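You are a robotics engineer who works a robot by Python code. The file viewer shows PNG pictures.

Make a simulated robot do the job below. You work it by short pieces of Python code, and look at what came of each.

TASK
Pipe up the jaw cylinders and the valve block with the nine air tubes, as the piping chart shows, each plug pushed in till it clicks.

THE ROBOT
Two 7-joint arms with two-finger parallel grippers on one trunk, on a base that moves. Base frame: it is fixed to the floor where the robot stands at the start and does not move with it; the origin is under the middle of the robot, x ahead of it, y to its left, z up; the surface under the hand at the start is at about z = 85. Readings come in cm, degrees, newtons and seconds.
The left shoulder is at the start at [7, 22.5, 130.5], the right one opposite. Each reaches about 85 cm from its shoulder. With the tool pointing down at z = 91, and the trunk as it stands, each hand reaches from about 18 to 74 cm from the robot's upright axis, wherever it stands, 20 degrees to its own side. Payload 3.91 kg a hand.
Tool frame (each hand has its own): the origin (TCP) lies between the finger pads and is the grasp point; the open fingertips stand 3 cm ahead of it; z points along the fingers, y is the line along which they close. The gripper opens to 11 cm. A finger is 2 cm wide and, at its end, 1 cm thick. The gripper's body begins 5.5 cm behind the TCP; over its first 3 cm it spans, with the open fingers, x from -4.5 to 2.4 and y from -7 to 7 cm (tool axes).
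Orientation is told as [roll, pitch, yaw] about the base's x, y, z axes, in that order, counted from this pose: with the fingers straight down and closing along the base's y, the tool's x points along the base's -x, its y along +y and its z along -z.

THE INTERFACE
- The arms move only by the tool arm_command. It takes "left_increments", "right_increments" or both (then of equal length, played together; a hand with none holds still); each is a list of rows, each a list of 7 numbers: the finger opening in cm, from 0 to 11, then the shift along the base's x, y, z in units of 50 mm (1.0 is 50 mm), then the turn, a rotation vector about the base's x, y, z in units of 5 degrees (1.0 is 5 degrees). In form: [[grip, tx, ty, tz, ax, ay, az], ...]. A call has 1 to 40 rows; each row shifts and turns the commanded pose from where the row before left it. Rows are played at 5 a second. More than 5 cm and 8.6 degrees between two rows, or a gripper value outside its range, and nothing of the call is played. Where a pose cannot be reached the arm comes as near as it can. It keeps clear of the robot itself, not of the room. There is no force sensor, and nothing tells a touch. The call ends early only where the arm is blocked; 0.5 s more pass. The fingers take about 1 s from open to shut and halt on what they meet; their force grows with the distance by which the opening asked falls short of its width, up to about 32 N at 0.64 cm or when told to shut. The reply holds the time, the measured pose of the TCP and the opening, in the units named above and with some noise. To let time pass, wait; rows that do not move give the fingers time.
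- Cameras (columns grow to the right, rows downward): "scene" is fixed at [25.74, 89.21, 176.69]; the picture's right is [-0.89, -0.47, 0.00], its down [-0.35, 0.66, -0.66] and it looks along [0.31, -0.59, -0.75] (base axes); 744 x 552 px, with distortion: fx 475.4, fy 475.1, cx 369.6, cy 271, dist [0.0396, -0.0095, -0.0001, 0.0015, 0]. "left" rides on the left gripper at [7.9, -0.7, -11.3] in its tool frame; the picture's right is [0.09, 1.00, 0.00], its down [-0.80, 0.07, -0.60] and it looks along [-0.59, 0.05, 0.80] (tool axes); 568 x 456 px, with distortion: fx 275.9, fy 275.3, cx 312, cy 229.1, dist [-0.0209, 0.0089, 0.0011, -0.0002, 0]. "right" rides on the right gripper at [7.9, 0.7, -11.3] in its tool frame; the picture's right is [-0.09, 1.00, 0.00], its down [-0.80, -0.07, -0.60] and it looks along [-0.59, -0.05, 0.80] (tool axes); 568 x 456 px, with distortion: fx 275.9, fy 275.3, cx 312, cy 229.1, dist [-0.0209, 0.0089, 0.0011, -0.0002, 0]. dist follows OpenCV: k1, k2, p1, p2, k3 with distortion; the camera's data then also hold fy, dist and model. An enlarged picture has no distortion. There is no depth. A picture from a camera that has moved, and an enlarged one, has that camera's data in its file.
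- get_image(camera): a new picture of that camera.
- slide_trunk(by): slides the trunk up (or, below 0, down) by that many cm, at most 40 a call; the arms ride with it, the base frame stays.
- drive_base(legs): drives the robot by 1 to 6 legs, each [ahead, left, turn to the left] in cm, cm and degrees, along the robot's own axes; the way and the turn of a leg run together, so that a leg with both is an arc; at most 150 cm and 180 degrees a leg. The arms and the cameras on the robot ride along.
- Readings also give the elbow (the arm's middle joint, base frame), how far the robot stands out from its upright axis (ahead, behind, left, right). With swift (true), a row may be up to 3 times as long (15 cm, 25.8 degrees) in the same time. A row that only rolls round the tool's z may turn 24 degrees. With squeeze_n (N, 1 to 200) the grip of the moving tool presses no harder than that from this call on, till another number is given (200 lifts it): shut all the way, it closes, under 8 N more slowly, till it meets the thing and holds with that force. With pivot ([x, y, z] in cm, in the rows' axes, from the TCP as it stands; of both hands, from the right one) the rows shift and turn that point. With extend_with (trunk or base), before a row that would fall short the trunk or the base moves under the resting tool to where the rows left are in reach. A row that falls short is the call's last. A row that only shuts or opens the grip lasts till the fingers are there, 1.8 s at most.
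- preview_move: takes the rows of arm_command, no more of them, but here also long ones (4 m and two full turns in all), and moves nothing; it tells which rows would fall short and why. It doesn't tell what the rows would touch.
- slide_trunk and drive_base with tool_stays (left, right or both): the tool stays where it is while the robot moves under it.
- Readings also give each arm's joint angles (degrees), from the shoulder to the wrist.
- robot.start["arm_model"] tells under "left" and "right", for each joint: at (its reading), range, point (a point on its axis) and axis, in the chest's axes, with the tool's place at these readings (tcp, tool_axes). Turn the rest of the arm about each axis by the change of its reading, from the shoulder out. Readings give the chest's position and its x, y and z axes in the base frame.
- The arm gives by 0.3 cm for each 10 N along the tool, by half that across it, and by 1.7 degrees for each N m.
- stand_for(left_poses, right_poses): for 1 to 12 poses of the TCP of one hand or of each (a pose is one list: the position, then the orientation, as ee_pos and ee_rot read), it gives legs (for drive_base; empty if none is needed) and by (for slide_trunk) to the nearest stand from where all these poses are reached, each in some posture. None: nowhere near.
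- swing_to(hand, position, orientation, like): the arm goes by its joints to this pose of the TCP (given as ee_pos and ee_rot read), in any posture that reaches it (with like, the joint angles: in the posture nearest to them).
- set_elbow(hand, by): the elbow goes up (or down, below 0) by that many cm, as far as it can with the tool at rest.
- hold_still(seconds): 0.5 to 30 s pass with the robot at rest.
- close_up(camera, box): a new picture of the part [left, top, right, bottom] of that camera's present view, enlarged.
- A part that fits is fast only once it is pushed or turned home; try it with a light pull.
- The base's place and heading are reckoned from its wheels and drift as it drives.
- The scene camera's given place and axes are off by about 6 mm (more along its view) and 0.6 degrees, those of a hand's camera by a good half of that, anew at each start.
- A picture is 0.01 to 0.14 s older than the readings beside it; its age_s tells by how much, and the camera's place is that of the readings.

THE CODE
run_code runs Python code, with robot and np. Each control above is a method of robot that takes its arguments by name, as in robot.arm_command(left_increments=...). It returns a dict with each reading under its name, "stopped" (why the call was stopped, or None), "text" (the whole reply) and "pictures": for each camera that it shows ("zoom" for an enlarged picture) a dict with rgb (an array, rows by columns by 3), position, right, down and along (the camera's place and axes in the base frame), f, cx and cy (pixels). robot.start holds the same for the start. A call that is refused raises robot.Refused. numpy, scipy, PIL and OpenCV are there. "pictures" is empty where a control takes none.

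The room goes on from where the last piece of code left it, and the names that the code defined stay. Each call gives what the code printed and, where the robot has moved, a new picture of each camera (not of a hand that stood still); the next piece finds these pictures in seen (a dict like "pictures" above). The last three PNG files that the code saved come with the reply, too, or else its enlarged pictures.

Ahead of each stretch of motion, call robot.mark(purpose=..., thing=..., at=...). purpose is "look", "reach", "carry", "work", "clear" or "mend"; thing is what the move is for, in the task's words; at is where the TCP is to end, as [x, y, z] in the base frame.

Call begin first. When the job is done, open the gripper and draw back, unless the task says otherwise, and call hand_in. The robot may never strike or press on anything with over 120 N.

Request:
begin()

```text
The code runs in /workdir/runs/start0.
t: 0.0
left_ee_pos: [39.26, 33.65, 113.19]
left_ee_rot: [-0.1, 0.0, 0.0]
left_opening: 10.97
left_joint angles: [-17.6, 122.6, 20.8, 122.0, -72.4, 25.8, 137.1]
left_elbow: [13.81, 47.42, 145.68]
right_ee_pos: [37.32, -3.64, 110.95]
right_ee_rot: [0.0, 0.1, -0.1]
right_opening: 11.02
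right_joint angles: [125.0, 20.0, -111.4, 119.1, -66.5, 24.4, -172.0]
right_elbow: [31.05, -30.81, 146.5]
trunk travel left (down, up): [-80.0, 14.0]
robot x, y, heading: [0.02, 0.06, -0.2]
stands out: [44.5, 26.5, 55.7, 37.6]
chest position: [0.47, 0.24, 130.53]
chest axes: [[1.0, 0.0, -0.0034], [0.0, 1.0, -0.0013], [0.0034, 0.0013, 1.0]]
at 0 s; pictures: scene, right, left
```

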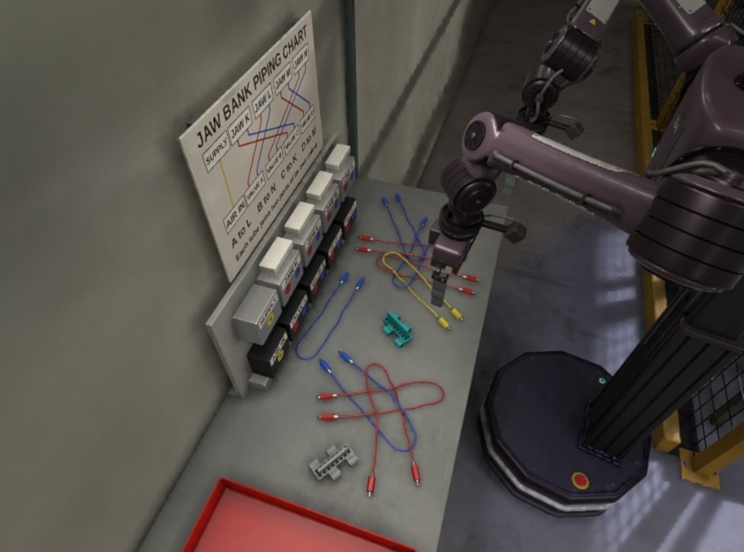

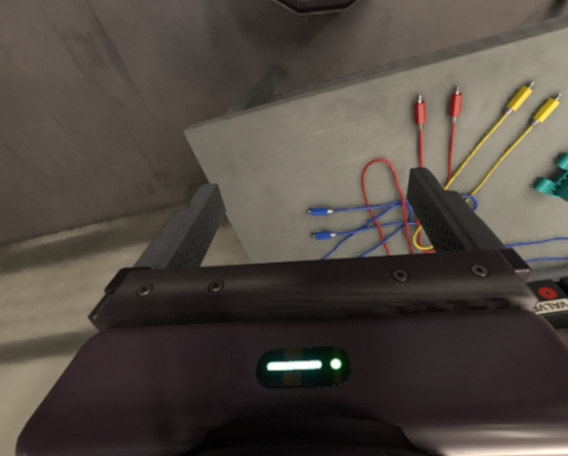

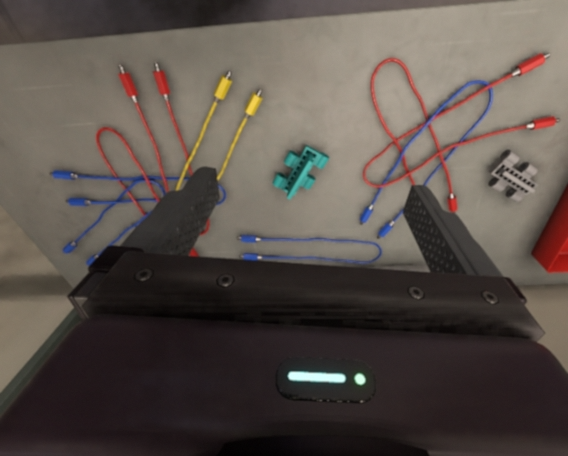

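```python
import json
from PIL import Image
print(robot.start.keys())
print(robot.start['text'])
print(robot.start['arm_model'])
for k,v in robot.start['pictures'].items():
    print(k,{a:b for a,b in v.items() if a!='rgb'})
for i,box in enumerate([[170,0,350,290],[200,130,380,400]]):
    r=robot.close_up(camera='scene',box=box)
    z=r['pictures']['zoom']
    print({a:b for a,b in z.items() if a!='rgb'}, z['rgb'].shape)
    Image.fromarray(z['rgb']).save(f'z{i}.png')
```

```text
dict_keys(['stopped', 'text', 't', 'left_ee_pos', 'left_ee_rot', 'left_opening', 'left_joint angles', 'left_elbow', 'right_ee_pos', 'right_ee_rot', 'right_opening', 'right_joint angles', 'right_elbow', 'trunk travel left (down, up)', 'robot x, y, heading', 'stands out', 'chest position', 'chest axes', 'pictures', 'arm_model'])
t: 0.0
left_ee_pos: [39.26, 33.65, 113.19]
left_ee_rot: [-0.1, 0.0, 0.0]
left_opening: 10.97
left_joint angles: [-17.6, 122.6, 20.8, 122.0, -72.4, 25.8, 137.1]
left_elbow: [13.81, 47.42, 145.68]
right_ee_pos: [37.32, -3.64, 110.95]
right_ee_rot: [0.0, 0.1, -0.1]
right_opening: 11.02
right_joint angles: [125.0, 20.0, -111.4, 119.1, -66.5, 24.4, -172.0]
right_elbow: [31.05, -30.81, 146.5]
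trunk travel left (down, up): [-80.0, 14.0]
robot x, y, heading: [0.02, 0.06, -0.2]
stands out: [44.5, 26.5, 55.7, 37.6]
chest position: [0.47, 0.24, 130.53]
chest axes: [[1.0, 0.0, -0.0034], [0.0, 1.0, -0.0013], [0.0034, 0.0013, 1.0]]
{'left': {'at': [-17.6, 122.63, 20.8, 121.98, -72.43, 25.8, 137.07], 'range': [[-66.0, 170.0], [-23.0, 147.0], [-147.0, 147.0], [2.0, 144.0], [-84.0, 84.0], [-115.0, 115.0], [-172.0, 172.0]], 'point': [[6.55, 15.33, 0.06], [6.55, 22.33, 0.07], [8.0, 29.9, 4.71], [13.35, 47.19, 15.55], [35.96, 31.09, 8.78], [38.39, 33.32, 2.05], [38.42, 33.33, -3.45]], 'axis': [[0.0, -1.0, -0.0013], [0.9542, 0.0004, -0.2992], [-0.1613, -0.8415, -0.5156], [0.1033, 0.5051, -0.8568], [-0.6566, -0.6124, -0.4402], [-0.6811, 0.7322, -0.0028], [-0.0059, -0.0017, 1.0]], 'slides': [False, False, False, False, False, False, False], 'tcp': [38.5, 33.35, -16.95], 'tool_axes': [[-1.0, 0.0, -0.0059], [0.0, 1.0, 0.0017], [0.0059, 0.0017, -1.0]]}, 'right': {'at': [125.0, 19.95, -111.37, 119.06, -66.46, 24.36, -171.98], 'range': [[-66.0, 170.0], [-23.0, 147.0], [-147.0, 147.0], [2.0, 144.0], [-84.0, 84.0], [-115.0, 115.0], [-172.0, 172.0]], 'point': [[6.55, -15.67, 0.02], [6.55, -22.67, 0.01], [13.47, -25.75, 4.88], [30.54, -31.18, 16.02], [33.4, -4.38, 6.54], [36.51, -3.94, -0.27], [36.54, -3.93, -5.77]], 'axis': [[0.0, -1.0, -0.0013], [0.5763, 0.0011, -0.8172], [0.7682, -0.342, 0.5413], [-0.4351, 0.3414, 0.8332], [0.8996, 0.1263, 0.418], [-0.1394, 0.9902, 0.0007], [0.006, 0.0016, -1.0]], 'slides': [False, False, False, False, False, False, False], 'tcp': [36.62, -3.91, -19.27], 'tool_axes': [[-1.0, 0.0001, -0.006], [0.0001, 1.0, 0.0016], [0.006, 0.0016, -1.0]]}}
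scene {'position': array([ 25.74,  89.21, 176.69]), 'right': array([-0.8852, -0.4651,  0.    ]), 'down': array([-0.3485,  0.6633, -0.6622]), 'along': array([ 0.308 , -0.5862, -0.7493]), 'f': 475.4, 'cx': 369.6, 'cy': 271.0, 'fy': 475.1, 'dist': array([ 0.0396, -0.0095, -0.0001,  0.0015,  0.    ]), 'model': 'radial', 'age_s': 0.091}
right {'position': array([ 29.56,  -2.88, 122.4 ]), 'right': array([ 8.850e-02,  9.961e-01, -7.000e-04]), 'down': array([ 0.8025, -0.0709,  0.5924]), 'along': array([ 0.59  , -0.053 , -0.8056]), 'f': 275.9, 'cx': 312.0, 'cy': 229.1, 'fy': 275.3, 'dist': array([-0.0209,  0.0089,  0.0011, -0.0002,  0.    ]), 'model': 'radial', 'age_s': 0.048}
left {'position': array([ 31.41,  33.02, 124.43]), 'right': array([-8.840e-02,  9.961e-01, -6.000e-04]), 'down': array([0.8017, 0.0714, 0.5934]), 'along': array([ 0.5912,  0.052 , -0.8048]), 'f': 275.9, 'cx': 312.0, 'cy': 229.1, 'fy': 275.3, 'dist': array([-0.0209,  0.0089,  0.0011, -0.0002,  0.    ]), 'model': 'radial', 'age_s': 0.039}
{'position': array([ 25.74,  89.21, 176.69]), 'right': array([-0.8852, -0.4651,  0.    ]), 'down': array([-0.3485,  0.6633, -0.6622]), 'along': array([ 0.308 , -0.5862, -0.7493]), 'f': 913.7, 'cx': 581.6, 'cy': 515.0, 'age_s': 0.091} (552, 744, 3)
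{'position': array([ 25.74,  89.21, 176.69]), 'right': array([-0.8852, -0.4651,  0.    ]), 'down': array([-0.3485,  0.6633, -0.6622]), 'along': array([ 0.308 , -0.5862, -0.7493]), 'f': 973.7, 'cx': 534.3, 'cy': 287.9, 'age_s': 0.091} (552, 744, 3)
at 0 s; pictures: z0.png, z1.png
```

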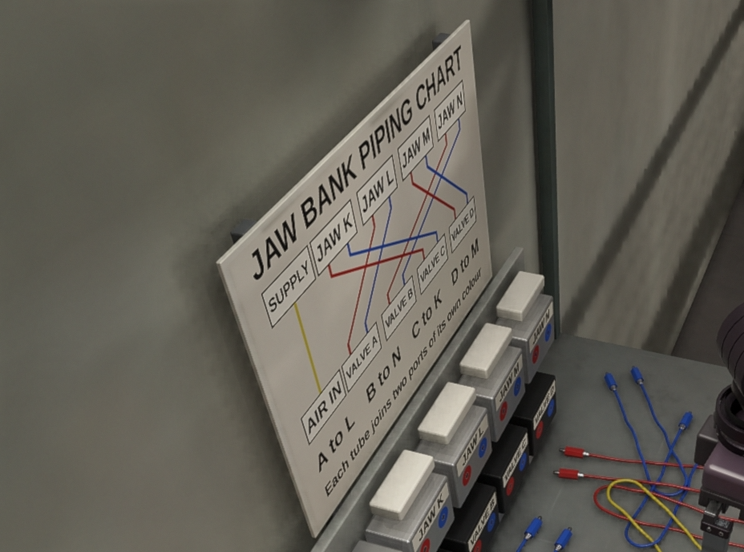

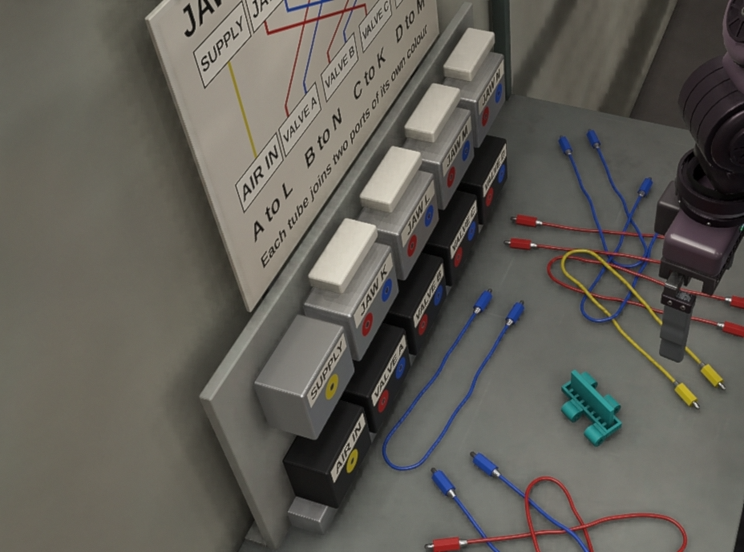

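```python
Z={}
def cu(cam,box,name):
    r=robot.close_up(camera=cam,box=box)
    z=r['pictures']['zoom']; Z[name]=z
    Image.fromarray(z['rgb']).save(name+'.png')
    return z
cu('scene',[340,180,500,335],'a')
cu('scene',[290,335,460,505],'b')
cu('scene',[220,250,330,400],'c')
```

```text
at 0 s; pictures: a.png, b.png, c.png
```

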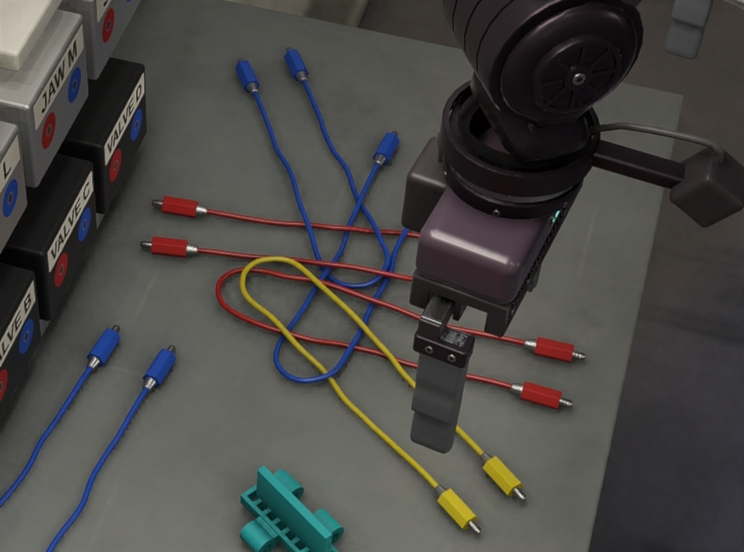

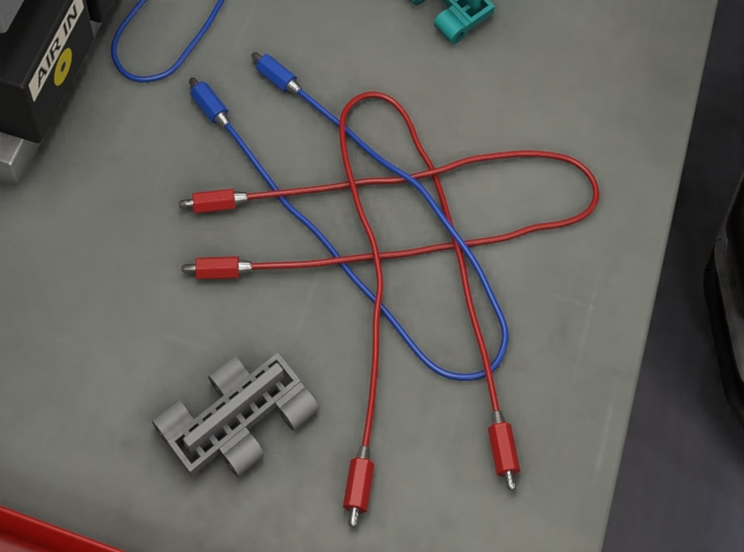

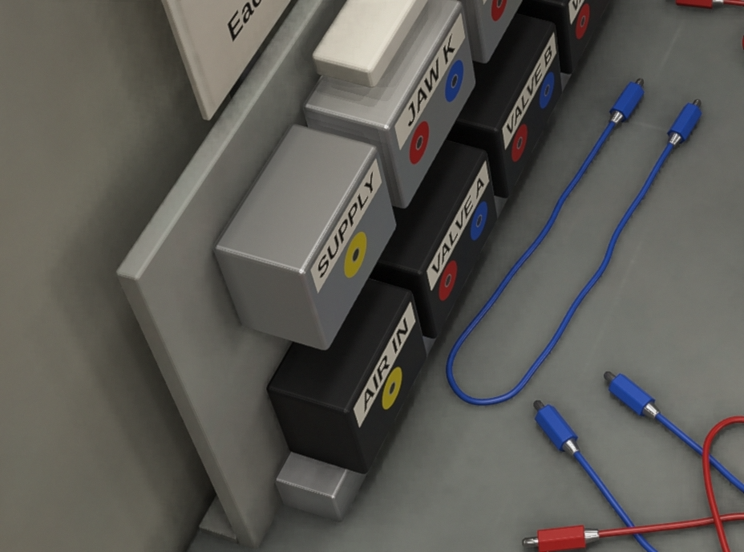

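```python
cu('left',[30,40,290,280],'d')
cu('left',[330,30,568,270],'e')
cu('right',[290,60,568,290],'f')
```

```text
at 0 s; pictures: d.png, e.png, f.png
```

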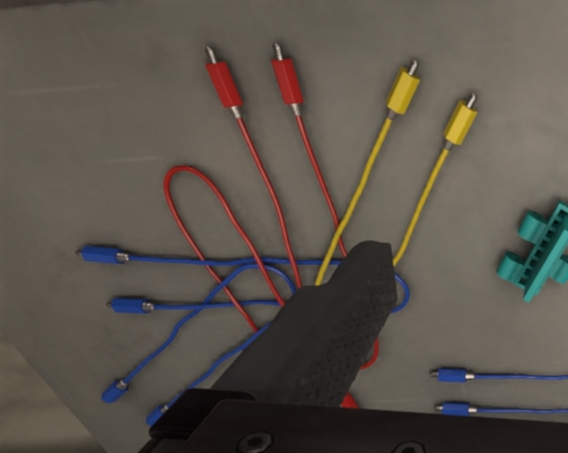

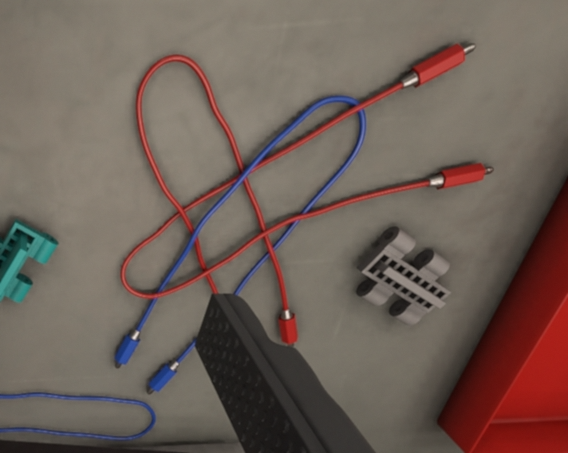

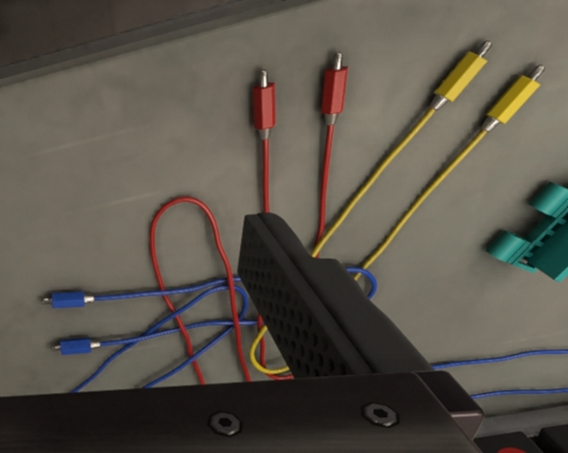

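```python
import cv2
from scipy.spatial.transform import Rotation as Rot
from scipy.optimize import least_squares
np.set_printoptions(precision=3,suppress=True,linewidth=160)
def camR(c): return np.array([c['right'],c['down'],c['along']])
def proj(c,P):
    P=np.atleast_2d(np.array(P,float))
    q=(P-c['position'])@camR(c).T
    x=q[:,0]/q[:,2]; y=q[:,1]/q[:,2]
    if 'dist' in c and c['dist'] is not None:
        k1,k2,p1,p2,k3=c['dist']; r2=x*x+y*y
        f=1+k1*r2+k2*r2*r2+k3*r2**3
        x,y=x*f+2*p1*x*y+p2*(r2+2*x*x), y*f+p1*(r2+2*y*y)+2*p2*x*y
    return np.c_[c['f']*x+c['cx'],c.get('fy',c['f'])*y+c['cy']]
def ray(c,uv):
    K=np.array([[c['f'],0,c['cx']],[0,c.get('fy',c['f']),c['cy']],[0,0,1.]])
    d=np.array(c['dist'],float) if 'dist' in c else np.zeros(5)
    n=cv2.undistortPoints(np.array(uv,float).reshape(-1,1,2),K,d).reshape(-1,2)[0]
    v=camR(c).T@np.array([n[0],n[1],1.]); return np.array(c['position'],float),v/np.linalg.norm(v)
def onz(c,uv,z):
    o,v=ray(c,uv); return o+v*(z-o[2])/v[2]
def tri(obs):
    A=np.zeros((3,3));b=np.zeros(3);rs=[ray(c,uv) for c,uv in obs]
    for o,v in rs:
        M=np.eye(3)-np.outer(v,v);A+=M;b+=M@o
    p=np.linalg.solve(A,b)
    return p,[float(np.linalg.norm(np.cross(p-o,v))) for o,v in rs]
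def ortho(c,z,x0,x1,y0,y1,s=12):
    ys=np.arange(y1,y0,-1/s); xs=np.arange(x1,x0,-1/s)
    X,Y=np.meshgrid(xs,ys,indexing='ij')
    uv=proj(c,np.c_[X.ravel(),Y.ravel(),np.full(X.size,z)]).reshape(X.shape+(2,)).astype(np.float32)
    im=cv2.remap(c['rgb'],uv[...,0],uv[...,1],cv2.INTER_CUBIC)
    im=np.ascontiguousarray(im)
    for x in range(int(np.ceil(x0/10)*10),int(x1),10):
        r=int((x1-x)*s); cv2.line(im,(0,r),(im.shape[1],r),(255,255,255),1); cv2.putText(im,f'x{x}',(2,r-2),0,0.45,(255,255,0),1)
    for y in range(int(np.ceil(y0/10)*10),int(y1),10):
        r=int((y1-y)*s); cv2.line(im,(r,0),(r,im.shape[0]),(255,255,255),1); cv2.putText(im,f'y{y}',(r+2,12),0,0.45,(255,255,0),1)
    return im
S0=robot.start['pictures']
Image.fromarray(ortho(S0['scene'],85.5,15,95,-15,90,11)).save('o.png')
for nm,obs in {
 'Y1 tip':[(Z['a'],(478,531)),(Z['d'],(474,95)),(Z['f'],(541,66))],
 'Y2 tip':[(Z['a'],(523,498)),(Z['d'],(416,60)),(Z['f'],(488,42))],
 'Ra tip':[(Z['a'],(572,404)),(Z['d'],(277,44)),(Z['f'],(339,53))],
 'Rb tip':[(Z['a'],(584,357)),(Z['d'],(209,46)),(Z['f'],(264,69))],
 'B tip':[(Z['a'],(395,132)),(Z['d'],(108,304)),(Z['f'],(54,348))],
 'R l1':[(Z['b'],(354,527)),(Z['e'],(493,170))],
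 'R l2':[(Z['b'],(512,488)),(Z['e'],(475,46))],
 'B s1':[(Z['a'],(117,326)),(Z['d'],(434,408))],
 'B s2':[(Z['a'],(172,346)),(Z['d'],(431,373))],
 }.items(): print(nm,*tri(obs))
```

```text
Y1 tip [38.301 26.497 86.481] [0.5202117121853728, 0.681520665784134, 0.3071475084167584]
Y2 tip [36.639 22.758 86.449] [0.5724014237310482, 0.7323221570467442, 0.29377076371789396]
Ra tip [36.468 13.942 86.462] [0.6549527444471894, 0.7788481758128771, 0.21814035050102262]
Rb tip [37.028  9.538 86.401] [0.6921940736737044, 0.7816026038318957, 0.16634172046562476]
B tip [57.639 -5.415 86.43 ] [0.923983855723212, 0.7724629799932257, 0.19618017297921178]
R l1 [37.976 66.224 87.163] [0.12631331626034953, 0.12631331626034478]
R l2 [31.203 60.465 87.309] [0.10549292924098833, 0.10549292924097903]
B s1 [66.777 22.365 87.045] [0.5679268767931872, 0.5679268767932109]
B s2 [62.29  22.421 87.279] [0.642738280056941, 0.6427382800569589]
at 0 s; pictures: o.png
```

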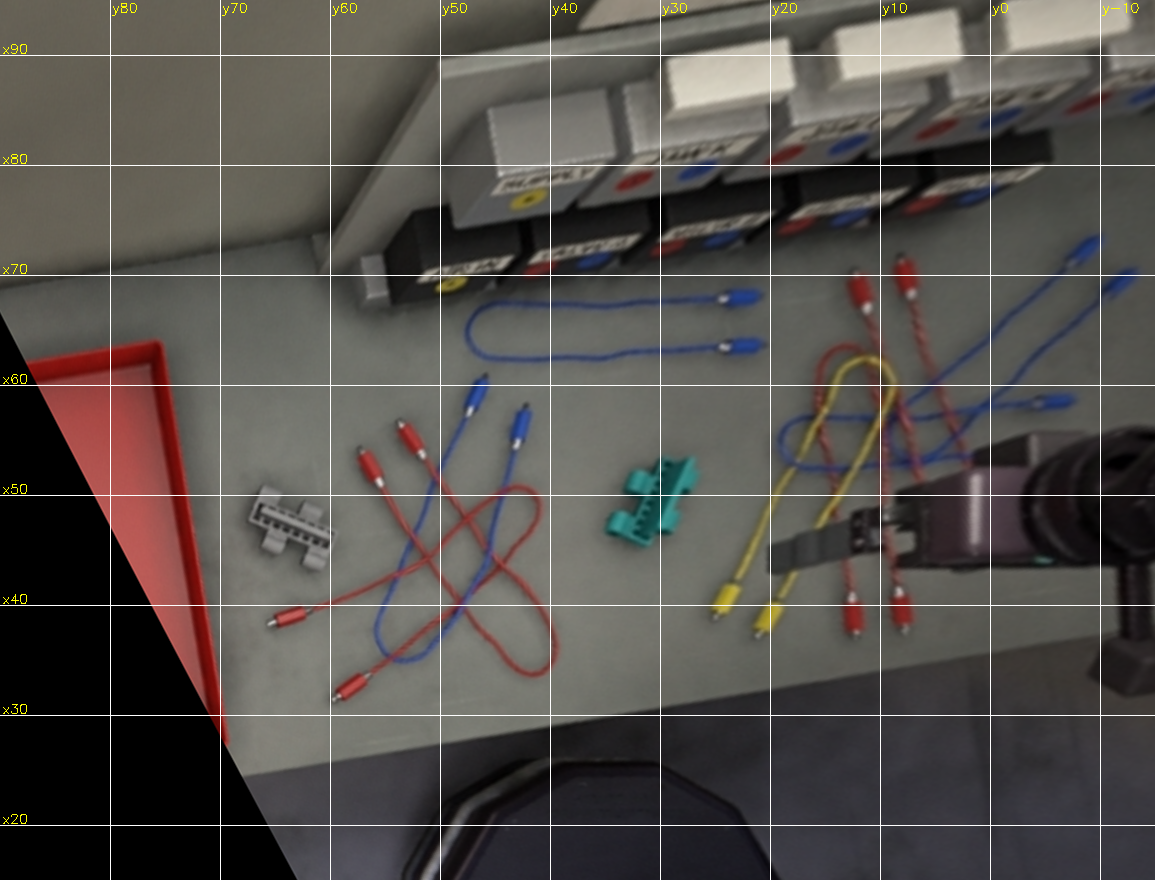

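```python
SZ={'scene':(744,552),'left':(568,456),'right':(568,456)}
def zoom(cam,uv,k=6):
    W,H=SZ[cam]; w,h=W/k,H/k
    l=min(max(uv[0]-w/2,0),W-w); t=min(max(uv[1]-h/2,0),H-h)
    r=robot.close_up(camera=cam,box=[float(l),float(t),float(l+w),float(t+h)])
    return r['pictures']['zoom']
def save(im,n): Image.fromarray(im).save(n+'.png')
z1=zoom('scene',(445,295)); save(z1['rgb'],'a')
z2=zoom('right',(530,105)); save(z2['rgb'],'b')
z3=zoom('right',(540,295)); save(z3['rgb'],'c')
print(z1['f'],z2['f'],z2['rgb'].shape)
```

```text
2851.5 1604.4 (453, 568, 3)
at 0 s; pictures: a.png, b.png, c.png
```

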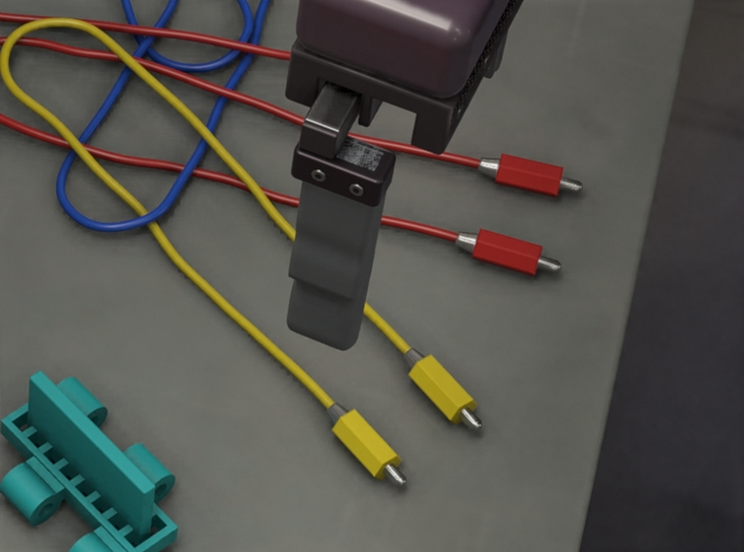

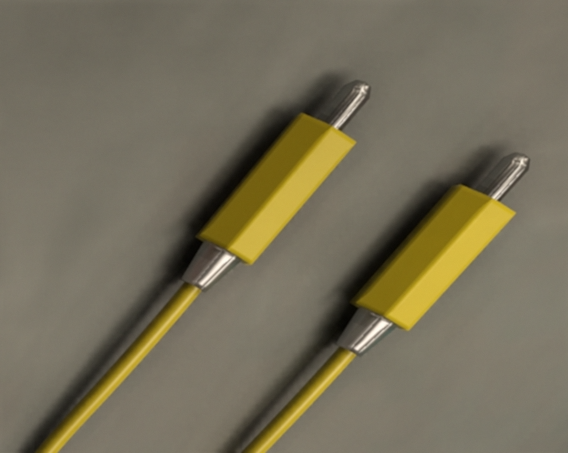

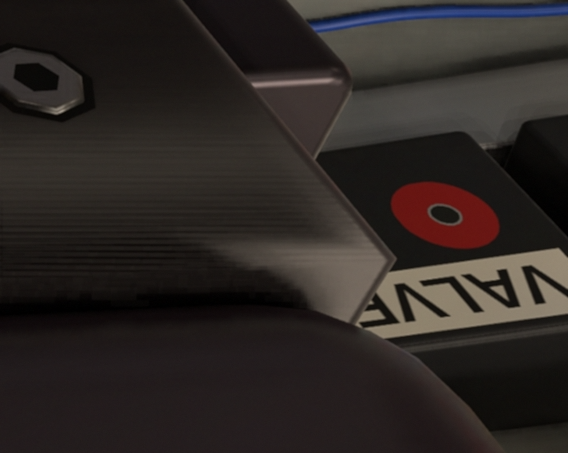

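```python
def cmask(rgb,col):
    f=cv2.GaussianBlur(rgb,(0,0),0.8).astype(np.float32); r,g,b=f[...,0],f[...,1],f[...,2]
    s=r+g+b+12
    if col=='R': v=(r-np.maximum(g,b))/s; th=0.2
    elif col=='B': v=(b-np.maximum(r,g))/s; th=0.12
    else: v=(np.minimum(r,g)-b)/s; th=0.19
    return (v>th).astype(np.uint8)
def blob(z,col,uv,openr=0,fill=True):
    m=cmask(z['rgb'],col)
    if fill:
        cs,_=cv2.findContours(m,cv2.RETR_CCOMP,cv2.CHAIN_APPROX_NONE)
        for c in cs:
            if cv2.contourArea(c)<3000 and cv2.contourArea(c,True)>0: cv2.drawContours(m,[c],-1,1,-1)
    m0=m
    if openr>0: m=cv2.morphologyEx(m,cv2.MORPH_OPEN,cv2.getStructuringElement(cv2.MORPH_ELLIPSE,(2*openr+1,)*2))
    n,lab,st,cen=cv2.connectedComponentsWithStats(m)
    ok=[i for i in range(1,n) if st[i,4]>60]
    if not ok: return None,None
    i=min(ok,key=lambda i:np.linalg.norm(cen[i]-uv))
    mm=(lab==i).astype(np.uint8)
    if openr>0: mm=cv2.dilate(mm,np.ones((openr+1|1,)*2,np.uint8))&m0
    cs,_=cv2.findContours(mm,cv2.RETR_EXTERNAL,cv2.CHAIN_APPROX_NONE)
    c=max(cs,key=cv2.contourArea); M=cv2.moments(c)
    return np.array([M['m10']/M['m00'],M['m01']/M['m00']]),c[:,0,:].astype(float)
def crop(z,uv,r=60,cnt=None,sc=1):
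    im=z['rgb'].copy()
    if cnt is not None:
        for p in cnt[::3]: im[int(p[1]),int(p[0])]=255
    return cv2.resize(cv2.getRectSubPix(im,(2*r,2*r),(float(uv[0]),float(uv[1]))),None,fx=sc,fy=sc,interpolation=cv2.INTER_CUBIC)
def mont(ims,n):
    ims=list(ims)
    while len(ims)%n: ims.append(np.zeros_like(ims[0]))
    return np.vstack([np.hstack(ims[i:i+n]) for i in range(0,len(ims),n)])
# name: (colour, pixel in scene, pixel in left, pixel in right)
F={'Y1':('Y',(443,322),(254,104),(546,110)),'Y2':('Y',(456,312),(223,88),(520,98)),
'Ra1':('R',(467,291),(162,82),(456,104)),'Ra2':('R',(471,278),(128,85),(420,113)),
'Rb1':('R',(364,249),None,None),'Rb2':('R',(367,238),None,None),
'Ba1':('B',(423,221),(78,201),(322,236)),'Ba2':('B',None,(62,175),(319,212)),
'Bb1':('B',(386,202),None,None),'Bb2':('B',(399,199),(69,247),None),
'Bs1':('B',(345,276),(250,257),None),'Bs2':('B',(360,283),(249,238),None),
'Bc1':('B',(324,366),(386,229),None),'Bc2':('B',(345,356),(366,215),None),
'Rc1':('R',(371,484),(544,123),None),'Rc2':('R',(416,472),(531,64),None),
'Rd1':('R',(327,417),(453,204),None),'Rd2':('R',(326,397),None,None)}
OB={};ims=[]
for k,(col,*uvs) in F.items():
    for cam,uv in zip(['scene','left','right'],uvs):
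        if uv is None: continue
        z=zoom(cam,uv); o,v=ray(S0[cam],uv); u=proj(z,o+50*v)[0]
        c,cnt=blob(z,col,u,openr=9)
        OB[k,cam]=(z,c,cnt); im=crop(z,c,75,cnt); cv2.putText(im,k+cam[0],(2,12),0,0.45,(255,255,255),1); ims.append(im)
save(mont(ims,8),'a')
PF={'AIR':('Y',(281,356)),'SUP':('Y',(271,319)),'Ar':('R',(296,327)),'Ab':('B',(304,310)),'Br':('R',(315,288)),'Bb':('B',(323,275)),
'Cr':('R',(332,255)),'Cb':('B',(339,242)),'Dr':('R',(347,226)),'Db':('B',(353,214)),
'Kr':('R',(288,289)),'Kb':('B',(298,272)),'Lr':('R',(310,250)),'Lb':('B',(318,236)),'Mr':('R',(328,217)),'Mb':('B',(336,204)),'Nr':('R',(345,187)),'Nb':('B',(351,176))}
ims=[]
for k,(col,uv) in PF.items():
    z=zoom('scene',uv); o,v=ray(S0['scene'],uv); u=proj(z,o+50*v)[0]
    c,cnt=blob(z,col,u,openr=0)
    OB[k,'scene']=(z,c,cnt); im=crop(z,c,50,cnt,2); cv2.putText(im,k,(2,12),0,0.45,(255,255,255),1); ims.append(im)
save(mont(ims,6),'b')
```

```text
at 0 s; pictures: a.png, b.png
```

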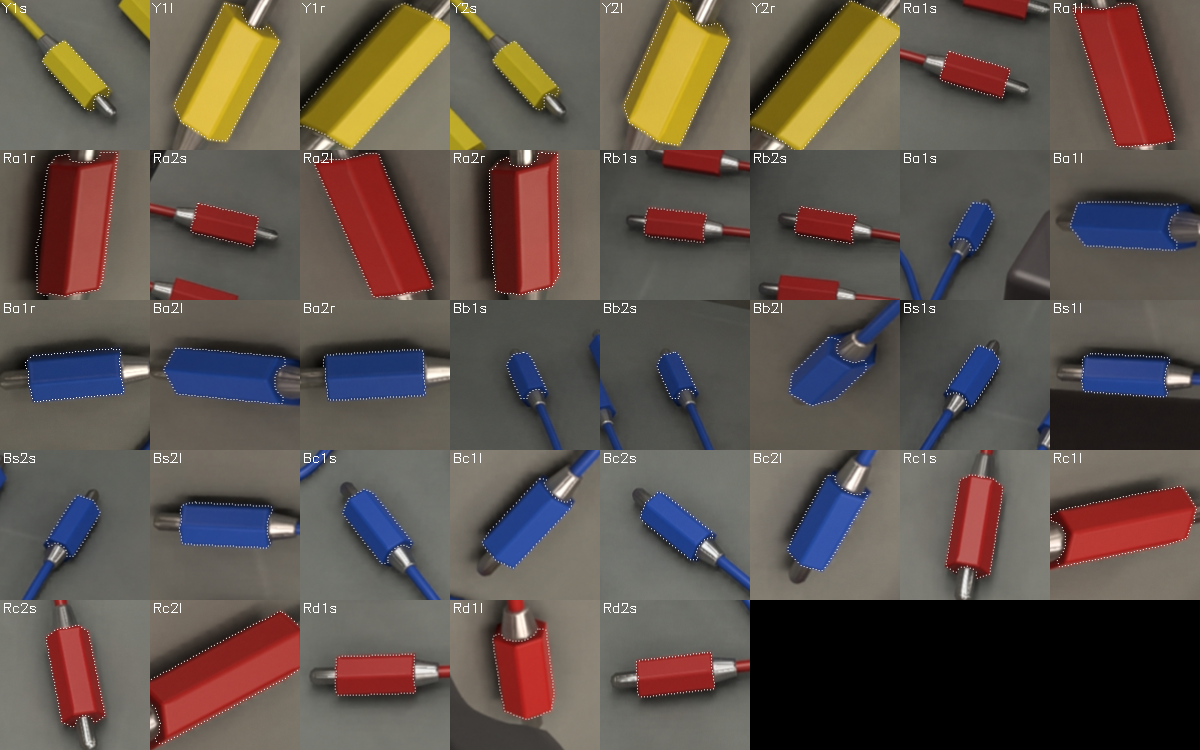

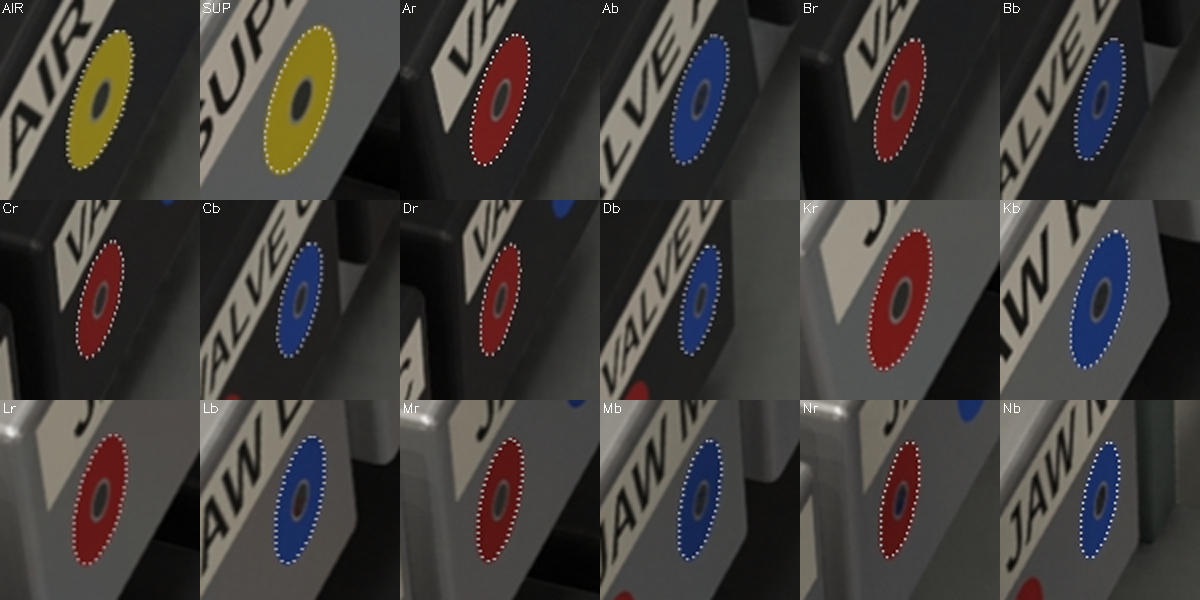

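```python
for k in ['Y1','Y2','Ra1','Ra2']:
    z=OB[k,'left'][0]; print(z['position'],z['right'],z['along'])
r=robot.get_image(camera='left'); print(r['text']); print(r.keys())
r=robot.close_up(camera='left',box=[0,0,100,100]); print(r['text']); print(r.keys())
DIRS=np.c_[np.cos(np.arange(24)*np.pi/12),np.sin(np.arange(24)*np.pi/12)]
def supp(pts): return (pts@DIRS.T).max(0)
def corr(c,d):
    R=camR(c); U,_,Vt=np.linalg.svd(R); R=U@Vt
    c2=dict(c); c2['position']=c['position']+R.T@d[:3]
    R2=Rot.from_rotvec(np.radians(d[3:6])).as_matrix().T@R
    c2['right'],c2['down'],c2['along']=R2; return c2
def prism(p,a,L,Rr,roll=0,up=(0,0,1)):
    a=np.array(a,float);a/=np.linalg.norm(a); s=np.cross(up,a); s/=np.linalg.norm(s); u=np.cross(a,s)
    t=np.arange(6)*np.pi/3+roll
    ring=Rr*(np.outer(np.cos(t),s)+np.outer(np.sin(t),u))
    return np.vstack([p+ring+a*L/2,p+ring-a*L/2])
def disc(p,n,rd):
    s=np.cross([0,0,1.],n); s/=np.linalg.norm(s); u=np.cross(n,s); t=np.arange(96)*np.pi/48
    return p+rd*(np.outer(np.cos(t),s)+np.outer(np.sin(t),u))
def dirv(yaw,el=0): 
    y,e=np.radians([yaw,el]); return np.array([np.cos(y)*np.cos(e),np.sin(y)*np.cos(e),np.sin(e)])
cz,cc=blob(z3,'R',np.array([445,215.]))
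yaw0={'Y1':155,'Y2':155,'Ra1':183,'Ra2':188,'Rb1':20,'Rb2':20,'Ba1':-88,'Ba2':-88,'Bb1':-48,'Bb2':-48,'Bs1':-88,'Bs2':-88,'Bc1':-25,'Bc2':-12,'Rc1':108,'Rc2':125,'Rd1':30,'Rd2':30}
PN=list(F); QN=list(PF)
# which port is in the right camera
for k in ['Ar','Br','Cr','Dr']: print(k,tri([(OB[k,'scene'][0],OB[k,'scene'][1]),(z3,cz)]))
```

```text
[ 31.41  33.02 124.43] [-0.088  0.996 -0.001] [ 0.591  0.052 -0.805]
[ 31.41  33.02 124.43] [-0.088  0.996 -0.001] [ 0.591  0.052 -0.805]
[ 31.41  33.02 124.43] [-0.088  0.996 -0.001] [ 0.591  0.052 -0.805]
[ 31.41  33.02 124.43] [-0.088  0.996 -0.001] [ 0.591  0.052 -0.805]
taken
dict_keys(['stopped', 'text', 'taken', 'pictures'])
4.44 times; it has an f, cx and cy of its own
dict_keys(['stopped', 'text', '4.44 times; it has an f, cx and cy of its own', 'pictures'])
Ar (array([72.762, 39.605, 85.874]), [2.403456419186811, 2.4034564191868135])
Br (array([69.091, 33.518, 91.7  ]), [0.17289159995794467, 0.172891599957919])
Cr (array([65.83 , 28.401, 96.858]), [2.3615164655438003, 2.361516465543792])
Dr (array([ 62.943,  24.068, 101.421]), [4.244241462844607, 4.244241462844609])
at 0 s; pictures: 069_zoom.png
```

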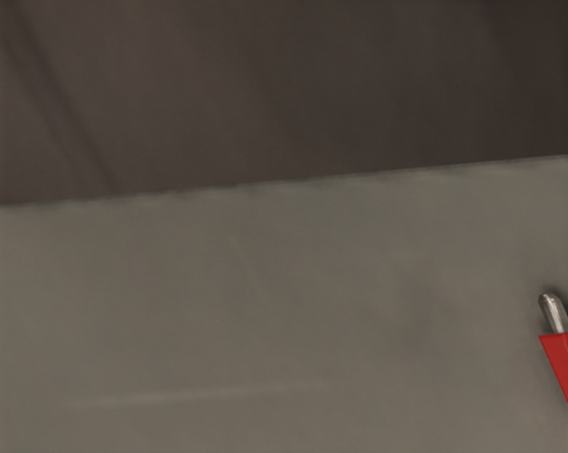

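```python
OB['Br','right']=(z3,cz,cc)
def unpack(x):
    d={'scene':x[0:6],'left':x[6:12],'right':x[12:18]}
    zp,L,Rr,rd,byaw,bd,zl,zu=x[18:26]
    pl={k:(np.array([x[26+3*i],x[27+3*i],zp]),x[28+3*i]) for i,k in enumerate(PN)}
    o=26+3*len(PN); n=dirv(byaw); s=dirv(byaw+90)
    q={k:n*bd+s*x[o+i]+[0,0,zl if k[0] in 'ABCD' else zu] for i,k in enumerate(QN)}
    return d,pl,q,L,Rr,rd,n
def res(x):
    d,pl,q,L,Rr,rd,n=unpack(x); out=[]
    for (k,cam),(z,c,cnt) in OB.items():
        c2=corr(z,d[cam])
        P=prism(pl[k][0],dirv(pl[k][1]),L,Rr) if k in pl else disc(q[k],n,rd)
        out.append((supp(proj(c2,P))-supp(cnt))/2.0)
    out.append(x[:18]/np.array([.5,.5,.8,.5,.5,.5]+[.3,.3,.4,.3,.3,.3]*2))
    return np.concatenate(out)
x0=list(np.zeros(18))+[86.3,2.6,0.8,1.2,9,73.5,91.7,101]
for k in PN:
    cam='scene' if (k,'scene') in OB else 'left'
    p=onz(OB[k,cam][0],OB[k,cam][1],86.3); x0+=[p[0],p[1],yaw0[k]]
for k in QN:
    p=onz(OB[k,'scene'][0],OB[k,'scene'][1],91.7 if k[0] in 'ABCD' else 101); x0.append(p@dirv(99))
sol=least_squares(res,np.array(x0),loss='soft_l1',x_scale='jac',max_nfev=60)
d,pl,q,L,Rr,rd,n=unpack(sol.x)
print(d,sol.x[18:26],np.sqrt(np.mean(sol.fun**2)))
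cov=np.linalg.inv(sol.jac.T@sol.jac); print(np.sqrt(np.diag(cov))[:26])
for k in PN: print(k,pl[k])
for i,k in enumerate(QN): print(k,q[k],round(sol.x[26+3*len(PN)+i],2))
for i,k in enumerate(OB): print(k,round(2*np.sqrt(np.mean(sol.fun[24*i:24*i+24]**2)),1),end='; ')
```

```text
{'scene': array([-0.313, -0.536, -0.675, -0.762, -0.211,  0.245]), 'left': array([-0.255, -0.149,  0.129, -0.381,  0.   , -0.292]), 'right': array([ 0.254, -0.067, -0.072, -0.24 , -0.43 , -0.214])} [ 85.481   2.545   0.655   1.212   9.239  74.412  90.814 103.78 ] 1.0723980596187994
[0.422 0.369 0.88  0.09  0.166 0.184 0.322 0.235 0.285 0.091 0.151 0.188 0.391 0.243 0.294 0.166 0.195 0.193 0.491 0.028 0.008 0.013 0.235 0.485 0.46  0.368]
Y1 (array([40.485, 25.695, 85.481]), np.float64(150.71506975419436))
Y2 (array([38.806, 21.879, 85.481]), np.float64(149.86914409002367))
Ra1 (array([38.921, 14.217, 85.481]), np.float64(185.5709366675852))
Ra2 (array([39.511,  9.912, 85.481]), np.float64(190.01923004420703))
Rb1 (array([68.363, 13.614, 85.481]), np.float64(19.279718614104713))
Rb2 (array([69.645,  9.548, 85.481]), np.float64(14.569608824620213))
Ba1 (array([58.223, -3.659, 85.481]), np.float64(-85.81433100480706))
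Ba2 (array([53.367, -3.942, 85.481]), np.float64(-89.17985512608352))
Bb1 (array([71.901, -6.395, 85.481]), np.float64(-47.913601804500715))
Bb2 (array([68.916, -9.605, 85.481]), np.float64(-45.33851367253857))
Bs1 (array([67.865, 24.307, 85.481]), np.float64(-88.06396844006147))
Bs2 (array([63.452, 24.141, 85.481]), np.float64(-87.9940657792453))
Bc1 (array([59.189, 48.138, 85.481]), np.float64(-25.549827780134986))
Bc2 (array([56.336, 44.127, 85.481]), np.float64(-13.634910389094058))
Rc1 (array([39.077, 65.089, 85.481]), np.float64(106.49059259619226))
Rc2 (array([32.643, 59.487, 85.481]), np.float64(124.05600011528306))
Rd1 (array([52.779, 57.777, 85.481]), np.float64(29.493341876980136))
Rd2 (array([55.226, 54.074, 85.481]), np.float64(33.89392009736643))
AIR [66.821 52.678 90.814] 41.27
SUP [ 66.842  52.547 103.78 ] 41.13
Ar [68.059 45.066 90.814] 33.55
Ab [68.796 40.533 90.814] 28.96
Br [69.825 34.209 90.814] 22.55
Bb [70.563 29.674 90.814] 17.96
Cr [71.588 23.369 90.814] 11.57
Cb [72.324 18.85  90.814] 6.99
Dr [73.352 12.529 90.814] 0.59
Db [74.086  8.013 90.814] -3.99
Kr [ 68.08   44.938 103.78 ] 33.42
Kb [ 68.82   40.388 103.78 ] 28.81
Lr [ 69.846  34.078 103.78 ] 22.42
Lb [ 70.585  29.537 103.78 ] 17.82
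Mr [ 71.613  23.216 103.78 ] 11.42
Mb [ 72.348  18.702 103.78 ] 6.84
Nr [ 73.374  12.395 103.78 ] 0.45
Nb [ 74.108   7.882 103.78 ] -4.12
('Y1', 'scene') 0.7; ('Y1', 'left') 1.1; ('Y1', 'right') 1.9; ('Y2', 'scene') 0.7; ('Y2', 'left') 0.8; ('Y2', 'right') 1.4; ('Ra1', 'scene') 0.6; ('Ra1', 'left') 1.1; ('Ra1', 'right') 1.7; ('Ra2', 'scene') 0.6; ('Ra2', 'left') 1.5; ('Ra2', 'right') 1.6; ('Rb1', 'scene') 0.4; ('Rb2', 'scene') 0.3; ('Ba1', 'scene') 3.4; ('Ba1', 'left') 7.6; ('Ba1', 'right') 1.8; ('Ba2', 'left') 7.1; ('Ba2', 'right') 1.3; ('Bb1', 'scene') 2.4; ('Bb2', 'scene') 2.8; ('Bb2', 'left') 5.3; ('Bs1', 'scene') 1.9; ('Bs1', 'left') 0.9; ('Bs2', 'scene') 1.9; ('Bs2', 'left') 0.7; ('Bc1', 'scene') 0.9; ('Bc1', 'left') 0.7; ('Bc2', 'scene') 1.1; ('Bc2', 'left') 1.6; ('Rc1', 'scene') 1.3; ('Rc1', 'left') 4.8; ('Rc2', 'scene') 0.9; ('Rc2', 'left') 3.0; ('Rd1', 'scene') 1.2; ('Rd1', 'left') 3.6; ('Rd2', 'scene') 0.5; ('AIR', 'scene') 0.7; ('SUP', 'scene') 1.0; ('Ar', 'scene') 0.5; ('Ab', 'scene') 0.9; ('Br', 'scene') 0.4; ('Bb', 'scene') 0.8; ('Cr', 'scene') 0.6; ('Cb', 'scene') 0.7; ('Dr', 'scene') 0.6; ('Db', 'scene') 0.7; ('Kr', 'scene') 0.7; ('Kb', 'scene') 0.5; ('Lr', 'scene') 0.7; ('Lb', 'scene') 0.7; ('Mr', 'scene') 0.8; ('Mb', 'scene') 0.9; ('Nr', 'scene') 1.0; ('Nb', 'scene') 0.6; ('Br', 'right') 1.2;
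at 0 s; pictures: none, as the robot has not moved
```

```python
AM=robot.start['arm_model']; ST=dict(robot.start)
R0=np.diag([-1.,1,-1])
def rpy2R(r): return Rot.from_euler('xyz',r,degrees=True).as_matrix()@R0
def R2rpy(R): return Rot.from_matrix(R@R0).as_euler('xyz',degrees=True)
def fk(h,qd,dz=0,full=False):
    m=AM[h]; R=np.eye(3); t=np.zeros(3); pts=[];axs=[]
    for i in range(7):
        a=np.array(m['axis'][i]);a/=np.linalg.norm(a);p=np.array(m['point'][i])
        pts.append(R@p+t);axs.append(R@a)
        Ri=Rot.from_rotvec(a*np.radians(qd[i]-m['at'][i])).as_matrix()
        t=R@(p-Ri@p)+t; R=R@Ri
    C=np.array(robot.start['chest axes']).T; c=np.array(robot.start['chest position'])+[0,0,dz]
    P=C@(R@np.array(m['tcp'])+t)+c; RR=C@R@np.array(m['tool_axes']).T
    if full: return P,RR,np.array(pts)@C.T+c,np.array(axs)@C.T
    return P,RR
def ik(h,P,R,q0,dz=0,w=0.02):
    rg=np.array(AM[h]['range']); mid=rg.mean(1); hw=(rg[:,1]-rg[:,0])/2
    def f(qd):
        p,r=fk(h,qd,dz); return np.r_[p-P,np.degrees(Rot.from_matrix(r@R.T).as_rotvec())*0.5,w*10*((qd-mid)/hw)**3]
    s=least_squares(f,np.clip(q0,rg[:,0]+1,rg[:,1]-1),bounds=(rg[:,0],rg[:,1]),max_nfev=40)
    return s.x,np.linalg.norm(s.fun[:6])
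def toolR(yaw,tilt,top=True,lean=0):
    a=dirv(yaw); up=np.array([0,0,1.]); t=np.radians(tilt)
    z=a*np.sin(t)-up*np.cos(t); x=a*np.cos(t)+up*np.sin(t)
    if not top: x=-x
    R=np.c_[x,np.cross(z,x),z]
    return Rot.from_rotvec(a*np.radians(lean)).as_matrix()@R
print(fk('left',ST['left_joint angles']),fk('right',ST['right_joint angles']))
qL=np.array(ST['left_joint angles']); qR=np.array(ST['right_joint angles'])
def best(h,P,R,dz):
    out=[]
    for j7 in (-110,0,110):
        q0=(qL if h=='left' else qR).copy(); q0[6]=j7
        qq,e=ik(h,P,R,q0,dz); rg=np.array(AM[h]['range'])
        out.append((e>0.1,-np.min(np.minimum(qq-rg[:,0],rg[:,1]-qq)),qq,e))
    o=min(out,key=lambda o:(o[0],o[3] if o[0] else o[1])); return np.round(o[2]).astype(int),round(o[3],2),round(-o[1])
for dz in (0,-10):
  print('dz',dz)
  for k in ['AIR','Br','Db','SUP','Nb']:
    print(k,best('left',q[k]-3*n+[0,0,2],toolR(9.2,45),dz))
  for k in ['Y1','Ra1','Rb1','Ba1','Bb1','Bs2','Bc2','Rc1','Rc2','Rd2']:
    print(k,best('left',pl[k][0]-1.8*dirv(pl[k][1])+[0,0,2.3],toolR(pl[k][1],45),dz))
```

```text
(array([ 38.91 ,  33.549, 113.395]), array([[-1.   , -0.   ,  0.003],
       [-0.   ,  1.   , -0.   ],
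       [-0.003, -0.   , -1.   ]])) (array([ 37.005,  -3.749, 111.127]), array([[-1.   ,  0.   ,  0.002],
       [ 0.   ,  1.   , -0.001],
       [-0.002, -0.001, -1.   ]]))
dz 0
AIR (array([  36,   61,  -45,   66,  -28,  -15, -102]), np.float64(0.0), 56)
Br (array([-66, 147,  15,  89,  -8, -19, -27]), np.float64(4.39), 0)
Db (array([-66, 147,  38, 100, -22, -23, -26]), np.float64(16.9), 0)
SUP (array([ 44,  68, -39,  77, -46, -19, -94]), np.float64(0.0), 38)
Nb (array([-66, 147,  53,  97, -37, -22, -26]), np.float64(11.01), 0)
Y1 (array([-66, 147,  31, 103, -64,  28, 119]), np.float64(13.94), 0)
Ra1 (array([-66, 147,  30, 105, -42,  43, 165]), np.float64(13.34), 0)
Rb1 (array([-66, 147,  32, 103, -23, -27, -15]), np.float64(16.5), 0)
Ba1 (array([ 38,  -7,   7,  40, -70, -53, 159]), np.float64(0.01), 13)
Bb1 (array([ 45, -18,  11,  30, -16, -41, 145]), np.float64(0.0), 5)
Bs2 (array([ 69,  18, -94,   6, -71,  51, 172]), np.float64(3.28), 0)
Bc2 (array([  10,   69,  -35,   83,  -21,   -2, -114]), np.float64(0.01), 58)
Rc1 (array([ 12,  51,  -8,  66, -63, -82, -19]), np.float64(0.0), 21)
Rc2 (array([-66, 139,  -1,  93, -53,   4,  74]), np.float64(5.08), 0)
Rd2 (array([ 12,  67, -37,  84, -16, -38, -81]), np.float64(0.0), 60)
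dz -10
AIR (array([ 47,  69, -49,  76, -40, -16, -93]), np.float64(0.0), 44)
Br (array([-64, 138,  33,  89, -24, -18, -37]), np.float64(0.0), 2)
Db (array([-66, 147,  49,  98, -33, -23, -26]), np.float64(12.03), 0)
SUP (array([-37, 119,  19,  83, -30,   4, -58]), np.float64(0.0), 28)
Nb (array([-66, 147,  66,  93, -51, -21, -27]), np.float64(8.55), 0)
Y1 (array([-66, 147,  42, 100, -83,  32, 113]), np.float64(9.37), 0)
Ra1 (array([-66, 147,  42, 102, -59,  51, 160]), np.float64(8.43), 0)
Rb1 (array([-66, 147,  42, 101, -36, -28, -13]), np.float64(10.84), 0)
Ba1 (array([ 44, -23,  39,  51, -84, -87, 163]), np.float64(0.98), 0)
Bb1 (array([ 40, -20,   6,  52, -21, -58, 156]), np.float64(0.0), 3)
Bs2 (array([-66, 147,  10,  73,  24,  47, -94]), np.float64(6.09), 0)
Bc2 (array([  11,   82,  -31,   96,  -26,   -2, -101]), np.float64(0.0), 48)
Rc1 (array([-63, 133,   9,  82, -65,  -5,  46]), np.float64(0.0), 3)
Rc2 (array([-61, 137,   5,  91, -70,   6,  67]), np.float64(0.0), 5)
Rd2 (array([ 13,  77, -28,  96, -34, -40, -68]), np.float64(0.0), 48)
at 0 s; pictures: none, as the robot has not moved
```

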